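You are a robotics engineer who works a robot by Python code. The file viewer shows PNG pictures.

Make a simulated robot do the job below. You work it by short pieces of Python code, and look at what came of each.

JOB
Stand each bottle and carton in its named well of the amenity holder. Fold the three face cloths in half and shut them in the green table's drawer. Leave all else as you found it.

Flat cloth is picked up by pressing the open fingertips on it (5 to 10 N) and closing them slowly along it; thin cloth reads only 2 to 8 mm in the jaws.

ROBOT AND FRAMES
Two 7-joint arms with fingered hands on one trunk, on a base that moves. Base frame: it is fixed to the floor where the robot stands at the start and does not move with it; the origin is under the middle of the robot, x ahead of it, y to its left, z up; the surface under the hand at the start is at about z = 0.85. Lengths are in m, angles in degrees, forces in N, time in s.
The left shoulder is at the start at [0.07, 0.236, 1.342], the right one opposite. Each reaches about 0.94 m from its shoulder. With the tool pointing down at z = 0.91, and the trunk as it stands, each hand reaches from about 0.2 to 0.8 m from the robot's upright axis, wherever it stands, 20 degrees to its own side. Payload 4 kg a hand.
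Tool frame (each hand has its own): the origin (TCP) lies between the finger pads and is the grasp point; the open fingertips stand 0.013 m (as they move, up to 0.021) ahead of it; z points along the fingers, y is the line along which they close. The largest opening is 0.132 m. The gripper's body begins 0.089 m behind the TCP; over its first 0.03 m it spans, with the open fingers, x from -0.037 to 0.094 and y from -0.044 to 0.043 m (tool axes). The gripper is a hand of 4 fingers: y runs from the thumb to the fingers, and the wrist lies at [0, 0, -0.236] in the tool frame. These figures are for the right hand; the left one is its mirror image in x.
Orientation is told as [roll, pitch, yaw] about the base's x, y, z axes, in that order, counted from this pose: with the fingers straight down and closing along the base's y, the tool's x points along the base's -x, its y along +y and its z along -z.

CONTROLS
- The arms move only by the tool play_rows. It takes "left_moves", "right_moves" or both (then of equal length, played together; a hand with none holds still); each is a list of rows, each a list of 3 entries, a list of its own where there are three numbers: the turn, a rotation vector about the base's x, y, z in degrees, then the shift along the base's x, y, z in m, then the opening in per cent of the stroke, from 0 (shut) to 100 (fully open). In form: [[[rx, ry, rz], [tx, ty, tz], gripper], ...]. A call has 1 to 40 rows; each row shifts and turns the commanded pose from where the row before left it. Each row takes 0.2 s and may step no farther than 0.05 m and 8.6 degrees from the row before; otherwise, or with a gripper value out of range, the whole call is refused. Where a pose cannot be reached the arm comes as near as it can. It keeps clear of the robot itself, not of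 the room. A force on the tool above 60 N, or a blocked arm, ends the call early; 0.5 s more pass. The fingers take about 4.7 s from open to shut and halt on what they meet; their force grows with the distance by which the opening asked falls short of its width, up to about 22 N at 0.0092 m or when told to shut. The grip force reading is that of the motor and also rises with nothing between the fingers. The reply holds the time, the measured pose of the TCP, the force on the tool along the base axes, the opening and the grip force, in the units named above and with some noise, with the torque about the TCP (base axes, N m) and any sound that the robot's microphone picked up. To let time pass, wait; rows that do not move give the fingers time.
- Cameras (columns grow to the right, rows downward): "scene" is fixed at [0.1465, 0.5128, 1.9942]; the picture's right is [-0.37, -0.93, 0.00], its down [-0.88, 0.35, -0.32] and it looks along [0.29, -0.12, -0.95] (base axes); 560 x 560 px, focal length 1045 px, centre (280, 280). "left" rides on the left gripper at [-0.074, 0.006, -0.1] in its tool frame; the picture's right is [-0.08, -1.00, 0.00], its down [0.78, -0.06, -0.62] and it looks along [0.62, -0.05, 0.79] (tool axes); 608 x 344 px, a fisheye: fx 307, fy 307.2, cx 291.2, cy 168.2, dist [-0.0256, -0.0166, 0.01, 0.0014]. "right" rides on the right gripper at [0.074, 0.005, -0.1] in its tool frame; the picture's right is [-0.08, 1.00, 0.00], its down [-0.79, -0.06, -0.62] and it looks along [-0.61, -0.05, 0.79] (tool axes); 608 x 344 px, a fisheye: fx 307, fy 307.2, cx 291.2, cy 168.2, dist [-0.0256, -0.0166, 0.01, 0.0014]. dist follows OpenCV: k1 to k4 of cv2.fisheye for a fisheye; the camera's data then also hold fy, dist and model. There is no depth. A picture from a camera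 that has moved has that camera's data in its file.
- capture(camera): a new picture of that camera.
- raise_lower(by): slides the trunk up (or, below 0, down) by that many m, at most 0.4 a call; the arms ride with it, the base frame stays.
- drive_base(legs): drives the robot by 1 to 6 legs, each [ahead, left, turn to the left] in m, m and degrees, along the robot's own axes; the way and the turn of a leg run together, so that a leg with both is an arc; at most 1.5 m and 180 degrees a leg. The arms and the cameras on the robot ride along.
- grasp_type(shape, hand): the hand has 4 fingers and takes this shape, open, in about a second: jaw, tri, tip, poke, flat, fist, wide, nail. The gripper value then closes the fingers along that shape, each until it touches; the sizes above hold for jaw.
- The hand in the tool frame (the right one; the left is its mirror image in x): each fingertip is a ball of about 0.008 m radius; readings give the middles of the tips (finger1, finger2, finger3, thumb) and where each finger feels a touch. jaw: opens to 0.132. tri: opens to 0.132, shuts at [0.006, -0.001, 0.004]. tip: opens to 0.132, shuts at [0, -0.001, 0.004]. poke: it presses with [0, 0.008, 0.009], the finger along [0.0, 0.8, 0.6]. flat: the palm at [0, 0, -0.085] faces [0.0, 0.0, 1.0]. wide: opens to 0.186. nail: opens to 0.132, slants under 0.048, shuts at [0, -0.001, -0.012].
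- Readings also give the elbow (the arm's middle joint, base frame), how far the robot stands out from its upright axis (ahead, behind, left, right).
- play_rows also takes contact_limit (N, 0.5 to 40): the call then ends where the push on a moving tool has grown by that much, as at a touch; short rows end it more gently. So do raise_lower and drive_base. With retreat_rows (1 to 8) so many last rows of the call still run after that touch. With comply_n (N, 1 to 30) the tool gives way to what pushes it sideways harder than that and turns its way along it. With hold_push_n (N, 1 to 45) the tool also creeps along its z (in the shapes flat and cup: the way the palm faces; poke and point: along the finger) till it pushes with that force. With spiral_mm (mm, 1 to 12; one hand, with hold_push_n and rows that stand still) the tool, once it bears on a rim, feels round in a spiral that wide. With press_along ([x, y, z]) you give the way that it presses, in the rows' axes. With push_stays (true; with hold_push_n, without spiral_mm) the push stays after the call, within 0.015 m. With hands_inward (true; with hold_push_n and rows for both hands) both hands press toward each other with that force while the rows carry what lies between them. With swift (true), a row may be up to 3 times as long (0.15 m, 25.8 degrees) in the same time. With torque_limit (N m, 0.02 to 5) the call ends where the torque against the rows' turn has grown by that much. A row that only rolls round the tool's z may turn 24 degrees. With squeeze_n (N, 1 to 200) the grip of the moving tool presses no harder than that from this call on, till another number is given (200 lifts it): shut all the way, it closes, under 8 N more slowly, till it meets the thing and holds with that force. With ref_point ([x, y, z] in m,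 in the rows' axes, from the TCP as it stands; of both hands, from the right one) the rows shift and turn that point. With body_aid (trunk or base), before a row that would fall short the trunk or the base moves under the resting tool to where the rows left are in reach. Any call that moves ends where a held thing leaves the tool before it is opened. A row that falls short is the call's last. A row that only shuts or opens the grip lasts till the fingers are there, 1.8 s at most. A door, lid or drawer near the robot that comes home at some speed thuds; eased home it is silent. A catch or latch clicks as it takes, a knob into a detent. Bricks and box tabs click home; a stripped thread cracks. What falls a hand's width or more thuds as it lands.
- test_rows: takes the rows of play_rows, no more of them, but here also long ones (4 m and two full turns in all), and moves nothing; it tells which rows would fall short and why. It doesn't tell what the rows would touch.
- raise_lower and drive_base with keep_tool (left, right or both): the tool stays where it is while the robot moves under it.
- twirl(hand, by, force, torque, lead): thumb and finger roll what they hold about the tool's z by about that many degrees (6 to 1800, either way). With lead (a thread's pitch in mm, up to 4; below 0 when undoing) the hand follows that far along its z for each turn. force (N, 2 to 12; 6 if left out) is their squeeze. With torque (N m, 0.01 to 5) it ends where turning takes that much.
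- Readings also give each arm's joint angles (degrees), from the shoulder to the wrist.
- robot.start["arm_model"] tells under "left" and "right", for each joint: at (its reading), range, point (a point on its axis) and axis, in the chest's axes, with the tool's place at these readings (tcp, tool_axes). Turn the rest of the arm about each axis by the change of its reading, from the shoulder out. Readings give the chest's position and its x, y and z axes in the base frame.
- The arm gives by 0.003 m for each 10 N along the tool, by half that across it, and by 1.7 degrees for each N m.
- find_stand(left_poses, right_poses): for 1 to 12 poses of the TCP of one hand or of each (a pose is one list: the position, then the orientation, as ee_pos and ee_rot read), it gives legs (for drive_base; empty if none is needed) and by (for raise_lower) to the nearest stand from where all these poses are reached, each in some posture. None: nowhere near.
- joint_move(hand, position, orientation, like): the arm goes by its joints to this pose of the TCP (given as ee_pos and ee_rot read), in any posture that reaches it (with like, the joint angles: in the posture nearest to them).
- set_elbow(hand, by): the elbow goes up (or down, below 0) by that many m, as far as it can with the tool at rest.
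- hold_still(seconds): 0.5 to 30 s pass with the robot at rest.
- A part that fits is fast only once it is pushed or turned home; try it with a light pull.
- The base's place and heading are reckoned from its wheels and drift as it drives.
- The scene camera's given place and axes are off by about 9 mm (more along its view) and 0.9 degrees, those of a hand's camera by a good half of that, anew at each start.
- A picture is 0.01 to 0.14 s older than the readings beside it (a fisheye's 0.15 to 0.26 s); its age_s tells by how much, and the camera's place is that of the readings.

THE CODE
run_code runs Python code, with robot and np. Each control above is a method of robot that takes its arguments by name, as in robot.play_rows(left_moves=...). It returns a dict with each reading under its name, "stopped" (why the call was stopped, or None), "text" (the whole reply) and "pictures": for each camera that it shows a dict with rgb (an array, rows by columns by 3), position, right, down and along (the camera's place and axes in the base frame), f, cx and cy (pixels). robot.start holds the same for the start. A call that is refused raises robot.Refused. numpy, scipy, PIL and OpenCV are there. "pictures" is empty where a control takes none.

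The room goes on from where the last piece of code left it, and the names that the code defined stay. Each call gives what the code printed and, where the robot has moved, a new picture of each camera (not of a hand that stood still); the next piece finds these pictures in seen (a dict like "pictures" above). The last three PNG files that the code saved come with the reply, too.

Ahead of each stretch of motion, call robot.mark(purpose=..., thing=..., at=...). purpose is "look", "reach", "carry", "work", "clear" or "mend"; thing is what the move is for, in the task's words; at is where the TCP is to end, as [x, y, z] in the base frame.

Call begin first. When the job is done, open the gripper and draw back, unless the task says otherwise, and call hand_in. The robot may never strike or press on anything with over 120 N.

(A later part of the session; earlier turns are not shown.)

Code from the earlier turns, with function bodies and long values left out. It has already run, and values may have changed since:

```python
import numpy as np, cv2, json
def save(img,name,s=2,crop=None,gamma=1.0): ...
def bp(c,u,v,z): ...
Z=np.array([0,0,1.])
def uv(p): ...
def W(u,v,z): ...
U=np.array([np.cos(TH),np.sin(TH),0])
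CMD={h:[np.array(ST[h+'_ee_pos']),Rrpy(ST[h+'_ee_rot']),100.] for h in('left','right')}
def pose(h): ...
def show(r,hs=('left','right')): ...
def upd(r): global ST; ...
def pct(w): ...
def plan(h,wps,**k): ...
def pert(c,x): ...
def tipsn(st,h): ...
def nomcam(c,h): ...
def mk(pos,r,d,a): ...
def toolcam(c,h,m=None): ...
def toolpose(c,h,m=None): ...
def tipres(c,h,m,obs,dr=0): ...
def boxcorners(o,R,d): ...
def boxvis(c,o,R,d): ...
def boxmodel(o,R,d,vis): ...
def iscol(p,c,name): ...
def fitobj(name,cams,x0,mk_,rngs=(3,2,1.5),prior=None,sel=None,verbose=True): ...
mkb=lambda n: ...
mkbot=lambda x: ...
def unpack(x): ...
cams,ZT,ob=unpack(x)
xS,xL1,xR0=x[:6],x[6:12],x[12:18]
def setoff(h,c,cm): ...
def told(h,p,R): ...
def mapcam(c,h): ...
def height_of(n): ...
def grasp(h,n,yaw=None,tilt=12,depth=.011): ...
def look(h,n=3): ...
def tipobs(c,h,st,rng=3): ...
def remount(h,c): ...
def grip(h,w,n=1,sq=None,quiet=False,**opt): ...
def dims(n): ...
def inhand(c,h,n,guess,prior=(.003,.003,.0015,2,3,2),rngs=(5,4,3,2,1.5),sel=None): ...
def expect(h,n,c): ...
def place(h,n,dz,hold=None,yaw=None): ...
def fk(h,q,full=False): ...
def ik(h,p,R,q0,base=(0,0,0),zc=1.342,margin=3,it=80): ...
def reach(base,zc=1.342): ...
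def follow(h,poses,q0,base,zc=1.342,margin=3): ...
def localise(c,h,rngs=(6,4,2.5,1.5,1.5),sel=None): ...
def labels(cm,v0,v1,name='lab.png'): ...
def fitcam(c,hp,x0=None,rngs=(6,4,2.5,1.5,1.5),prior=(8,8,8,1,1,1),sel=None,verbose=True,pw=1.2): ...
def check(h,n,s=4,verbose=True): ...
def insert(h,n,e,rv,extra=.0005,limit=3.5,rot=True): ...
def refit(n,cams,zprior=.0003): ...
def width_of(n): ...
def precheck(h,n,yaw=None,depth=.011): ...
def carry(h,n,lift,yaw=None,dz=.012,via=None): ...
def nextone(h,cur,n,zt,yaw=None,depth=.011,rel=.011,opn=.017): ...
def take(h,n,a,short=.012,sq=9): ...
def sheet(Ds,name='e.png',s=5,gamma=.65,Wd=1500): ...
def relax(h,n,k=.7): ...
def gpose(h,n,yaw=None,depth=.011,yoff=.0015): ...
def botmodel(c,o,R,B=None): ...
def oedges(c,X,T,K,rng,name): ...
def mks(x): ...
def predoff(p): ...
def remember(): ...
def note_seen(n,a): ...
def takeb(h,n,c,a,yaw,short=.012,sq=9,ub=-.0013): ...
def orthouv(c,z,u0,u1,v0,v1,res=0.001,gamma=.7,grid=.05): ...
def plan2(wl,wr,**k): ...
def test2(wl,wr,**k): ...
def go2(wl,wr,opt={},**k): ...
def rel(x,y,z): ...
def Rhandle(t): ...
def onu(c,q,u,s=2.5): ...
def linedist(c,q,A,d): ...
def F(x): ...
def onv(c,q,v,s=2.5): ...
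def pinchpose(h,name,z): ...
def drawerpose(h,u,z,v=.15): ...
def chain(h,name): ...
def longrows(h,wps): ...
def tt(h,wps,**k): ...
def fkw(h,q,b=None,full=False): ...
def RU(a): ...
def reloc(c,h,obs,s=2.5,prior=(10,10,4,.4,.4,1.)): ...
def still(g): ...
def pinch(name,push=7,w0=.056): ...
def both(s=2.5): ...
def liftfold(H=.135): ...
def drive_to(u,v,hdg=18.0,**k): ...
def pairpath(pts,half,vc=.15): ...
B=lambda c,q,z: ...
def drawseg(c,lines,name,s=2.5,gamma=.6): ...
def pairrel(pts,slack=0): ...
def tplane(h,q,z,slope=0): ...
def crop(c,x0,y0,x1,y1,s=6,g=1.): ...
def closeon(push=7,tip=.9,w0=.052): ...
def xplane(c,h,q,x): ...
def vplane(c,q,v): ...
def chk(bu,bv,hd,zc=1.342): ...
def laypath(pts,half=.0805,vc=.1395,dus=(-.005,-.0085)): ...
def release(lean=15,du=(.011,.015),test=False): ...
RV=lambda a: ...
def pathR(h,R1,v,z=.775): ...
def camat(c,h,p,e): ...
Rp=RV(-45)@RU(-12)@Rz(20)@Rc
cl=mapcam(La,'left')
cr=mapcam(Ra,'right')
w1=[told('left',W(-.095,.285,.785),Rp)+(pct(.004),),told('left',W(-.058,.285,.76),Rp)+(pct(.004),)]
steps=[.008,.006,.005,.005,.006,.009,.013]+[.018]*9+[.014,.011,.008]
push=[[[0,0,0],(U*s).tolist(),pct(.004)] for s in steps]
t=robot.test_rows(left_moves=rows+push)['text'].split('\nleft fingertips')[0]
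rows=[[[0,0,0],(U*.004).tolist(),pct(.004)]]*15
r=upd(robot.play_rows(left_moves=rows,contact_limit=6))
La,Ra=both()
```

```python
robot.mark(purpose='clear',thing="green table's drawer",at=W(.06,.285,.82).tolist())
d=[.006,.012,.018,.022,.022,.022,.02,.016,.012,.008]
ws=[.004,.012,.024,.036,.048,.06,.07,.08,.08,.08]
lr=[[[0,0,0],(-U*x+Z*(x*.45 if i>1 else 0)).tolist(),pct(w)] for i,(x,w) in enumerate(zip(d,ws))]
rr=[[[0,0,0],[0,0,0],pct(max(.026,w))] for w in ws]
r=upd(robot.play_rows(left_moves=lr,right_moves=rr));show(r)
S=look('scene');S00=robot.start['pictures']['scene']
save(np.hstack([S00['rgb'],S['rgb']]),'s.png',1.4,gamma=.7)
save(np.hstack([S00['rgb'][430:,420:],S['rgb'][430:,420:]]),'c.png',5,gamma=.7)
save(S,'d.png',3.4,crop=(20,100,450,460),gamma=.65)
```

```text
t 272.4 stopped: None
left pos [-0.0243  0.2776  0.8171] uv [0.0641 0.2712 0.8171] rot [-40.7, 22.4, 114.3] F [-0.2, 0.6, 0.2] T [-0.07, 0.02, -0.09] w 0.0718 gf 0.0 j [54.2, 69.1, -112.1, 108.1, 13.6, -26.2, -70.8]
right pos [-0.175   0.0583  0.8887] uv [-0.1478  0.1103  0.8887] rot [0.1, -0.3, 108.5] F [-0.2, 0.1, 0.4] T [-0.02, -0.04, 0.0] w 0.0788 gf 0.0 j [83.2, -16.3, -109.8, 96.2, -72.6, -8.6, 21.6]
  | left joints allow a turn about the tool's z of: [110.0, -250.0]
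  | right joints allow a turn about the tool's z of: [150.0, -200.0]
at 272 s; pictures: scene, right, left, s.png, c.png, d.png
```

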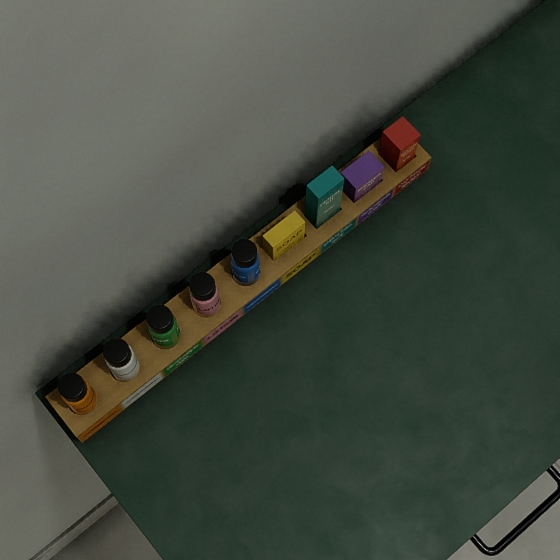

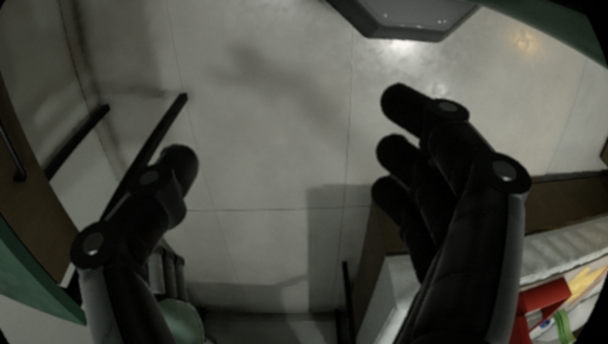

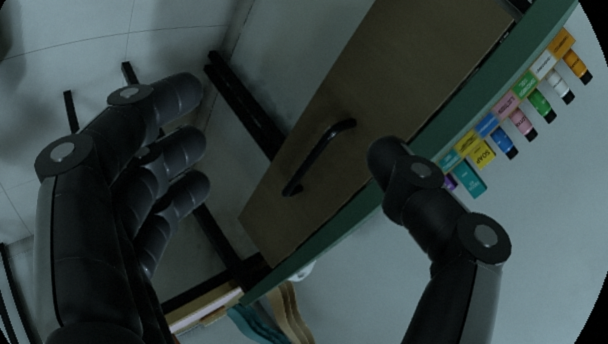

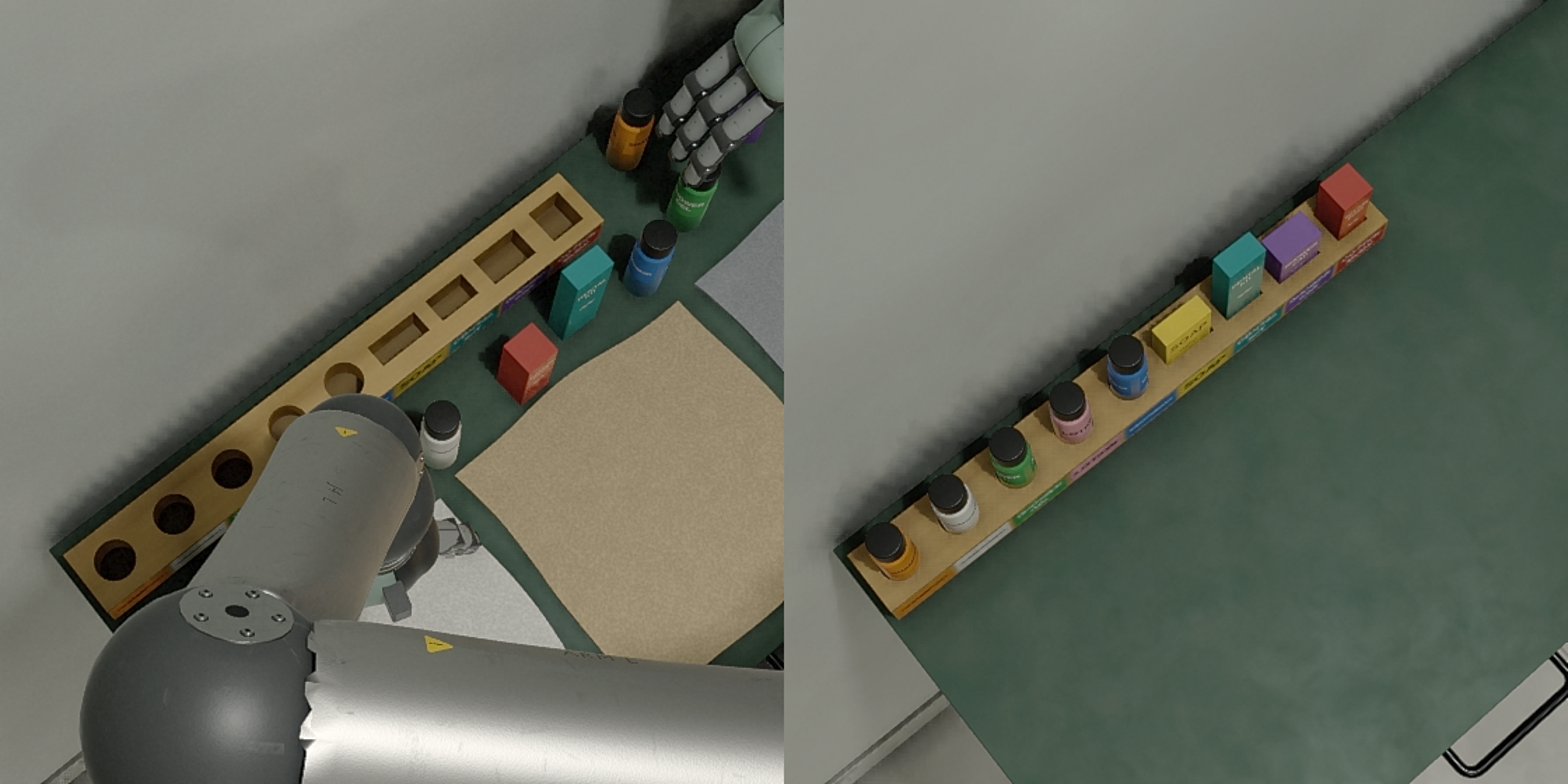

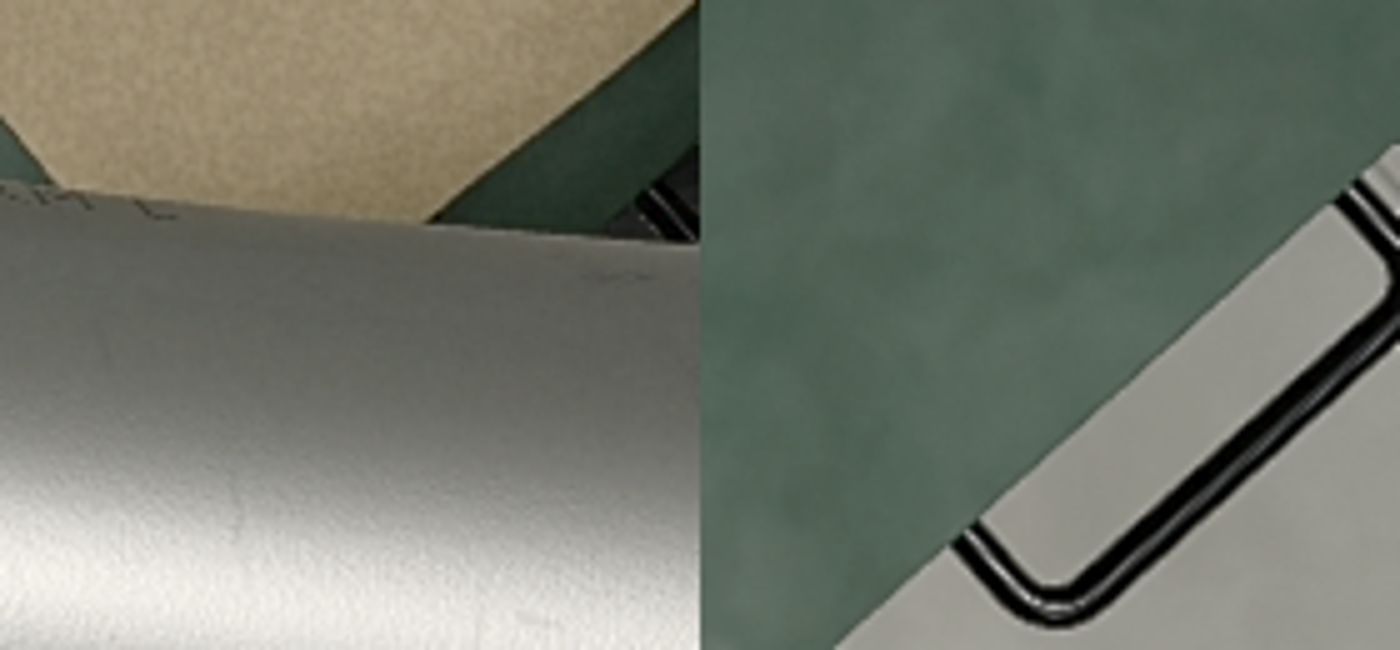

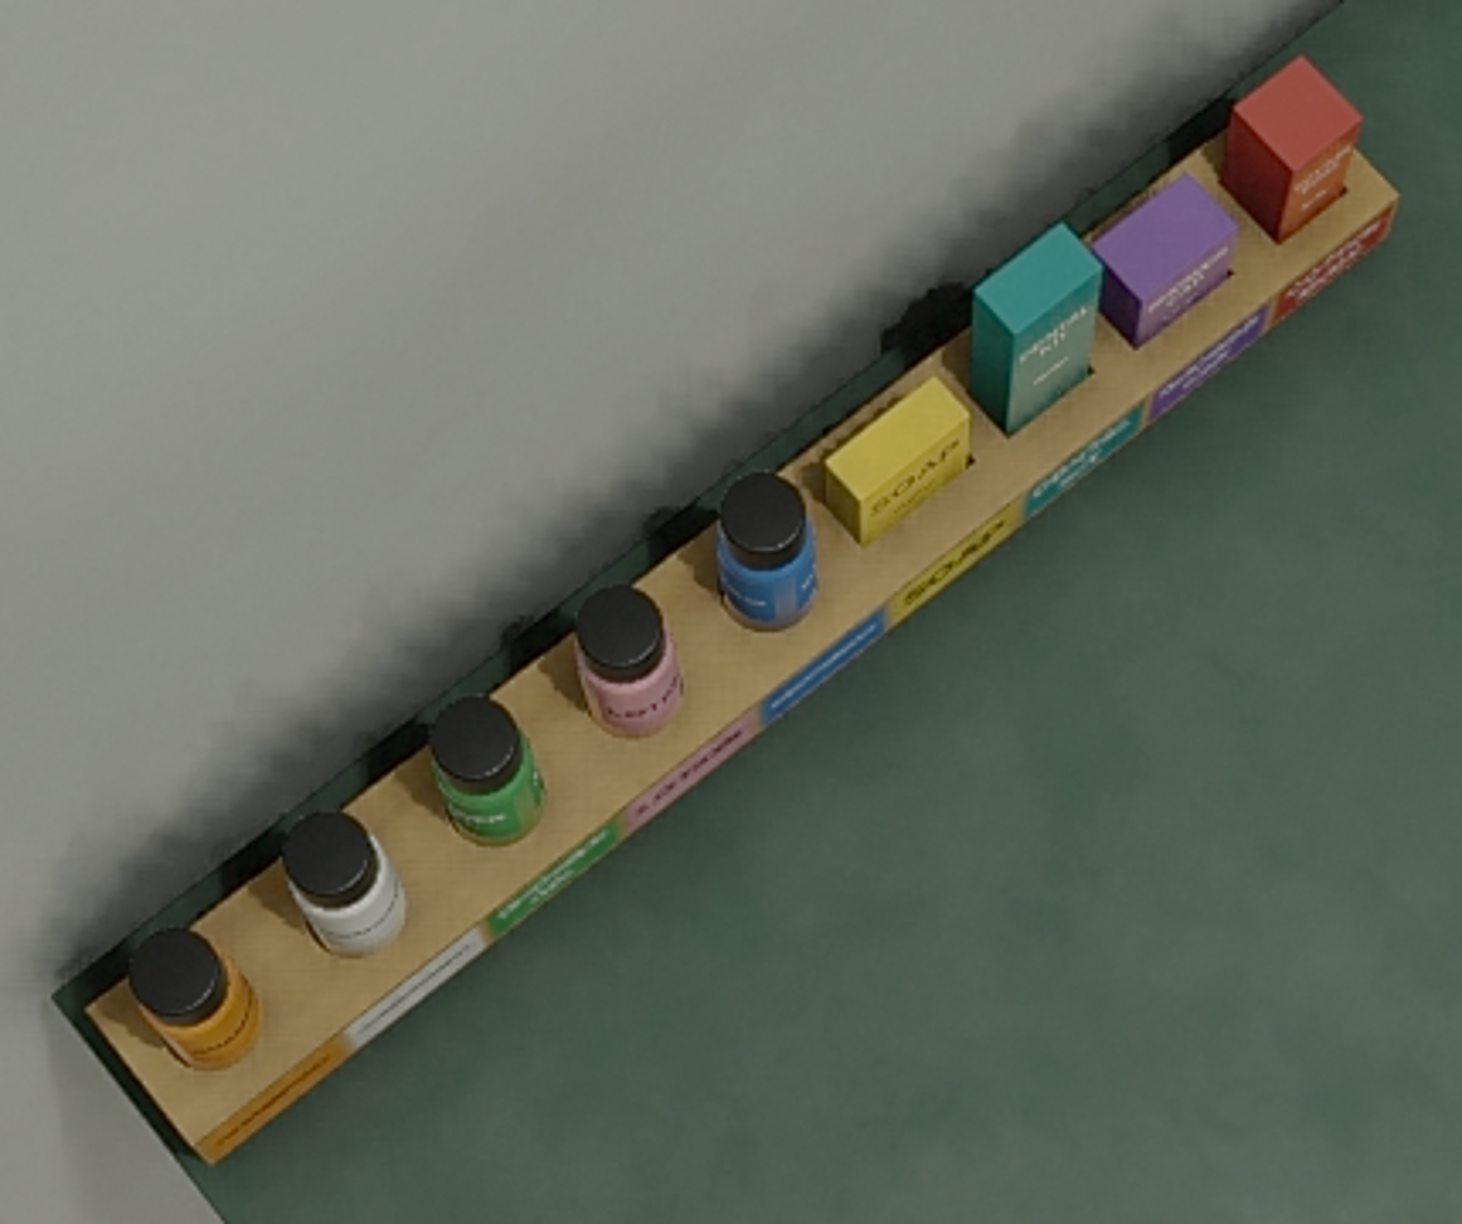

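```python
save(np.hstack([globals()[k]['rgb'][450:,450:] for k in('S3','S4','S5','S6')]+[S['rgb'][450:,450:]]),'c.png',3,gamma=.7)
Sm_=pert(S,xS);print([uv(bp(Sm_,*q,.77)).round(4) for q in [(510,539),(530,521),(548,503)]])
```

```text
[array([0.2058, 0.179 , 0.77  ]), array([0.2055, 0.1474, 0.77  ]), array([0.2068, 0.1173, 0.77  ])]
at 272 s; pictures: c.png
```

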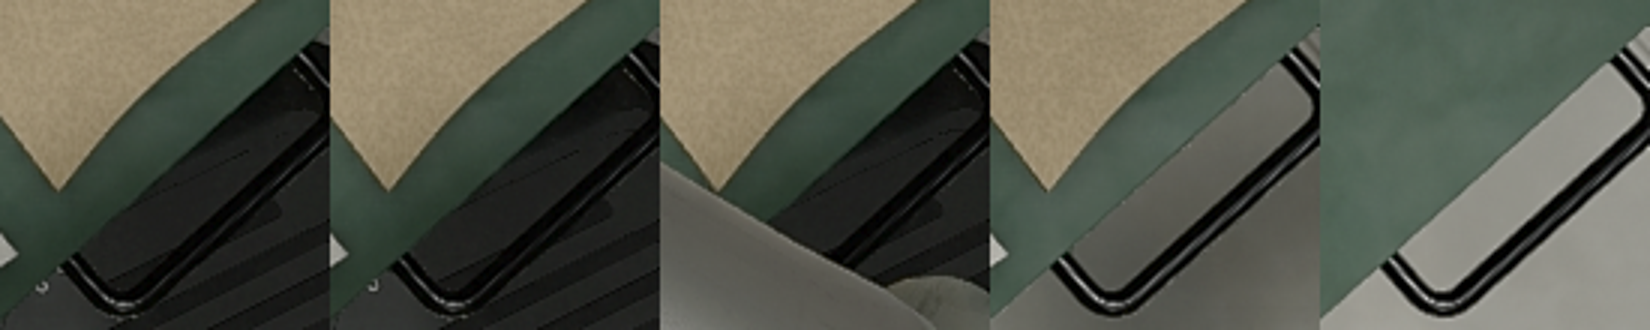

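Request:
hand_in()

```text
Handed in.
```

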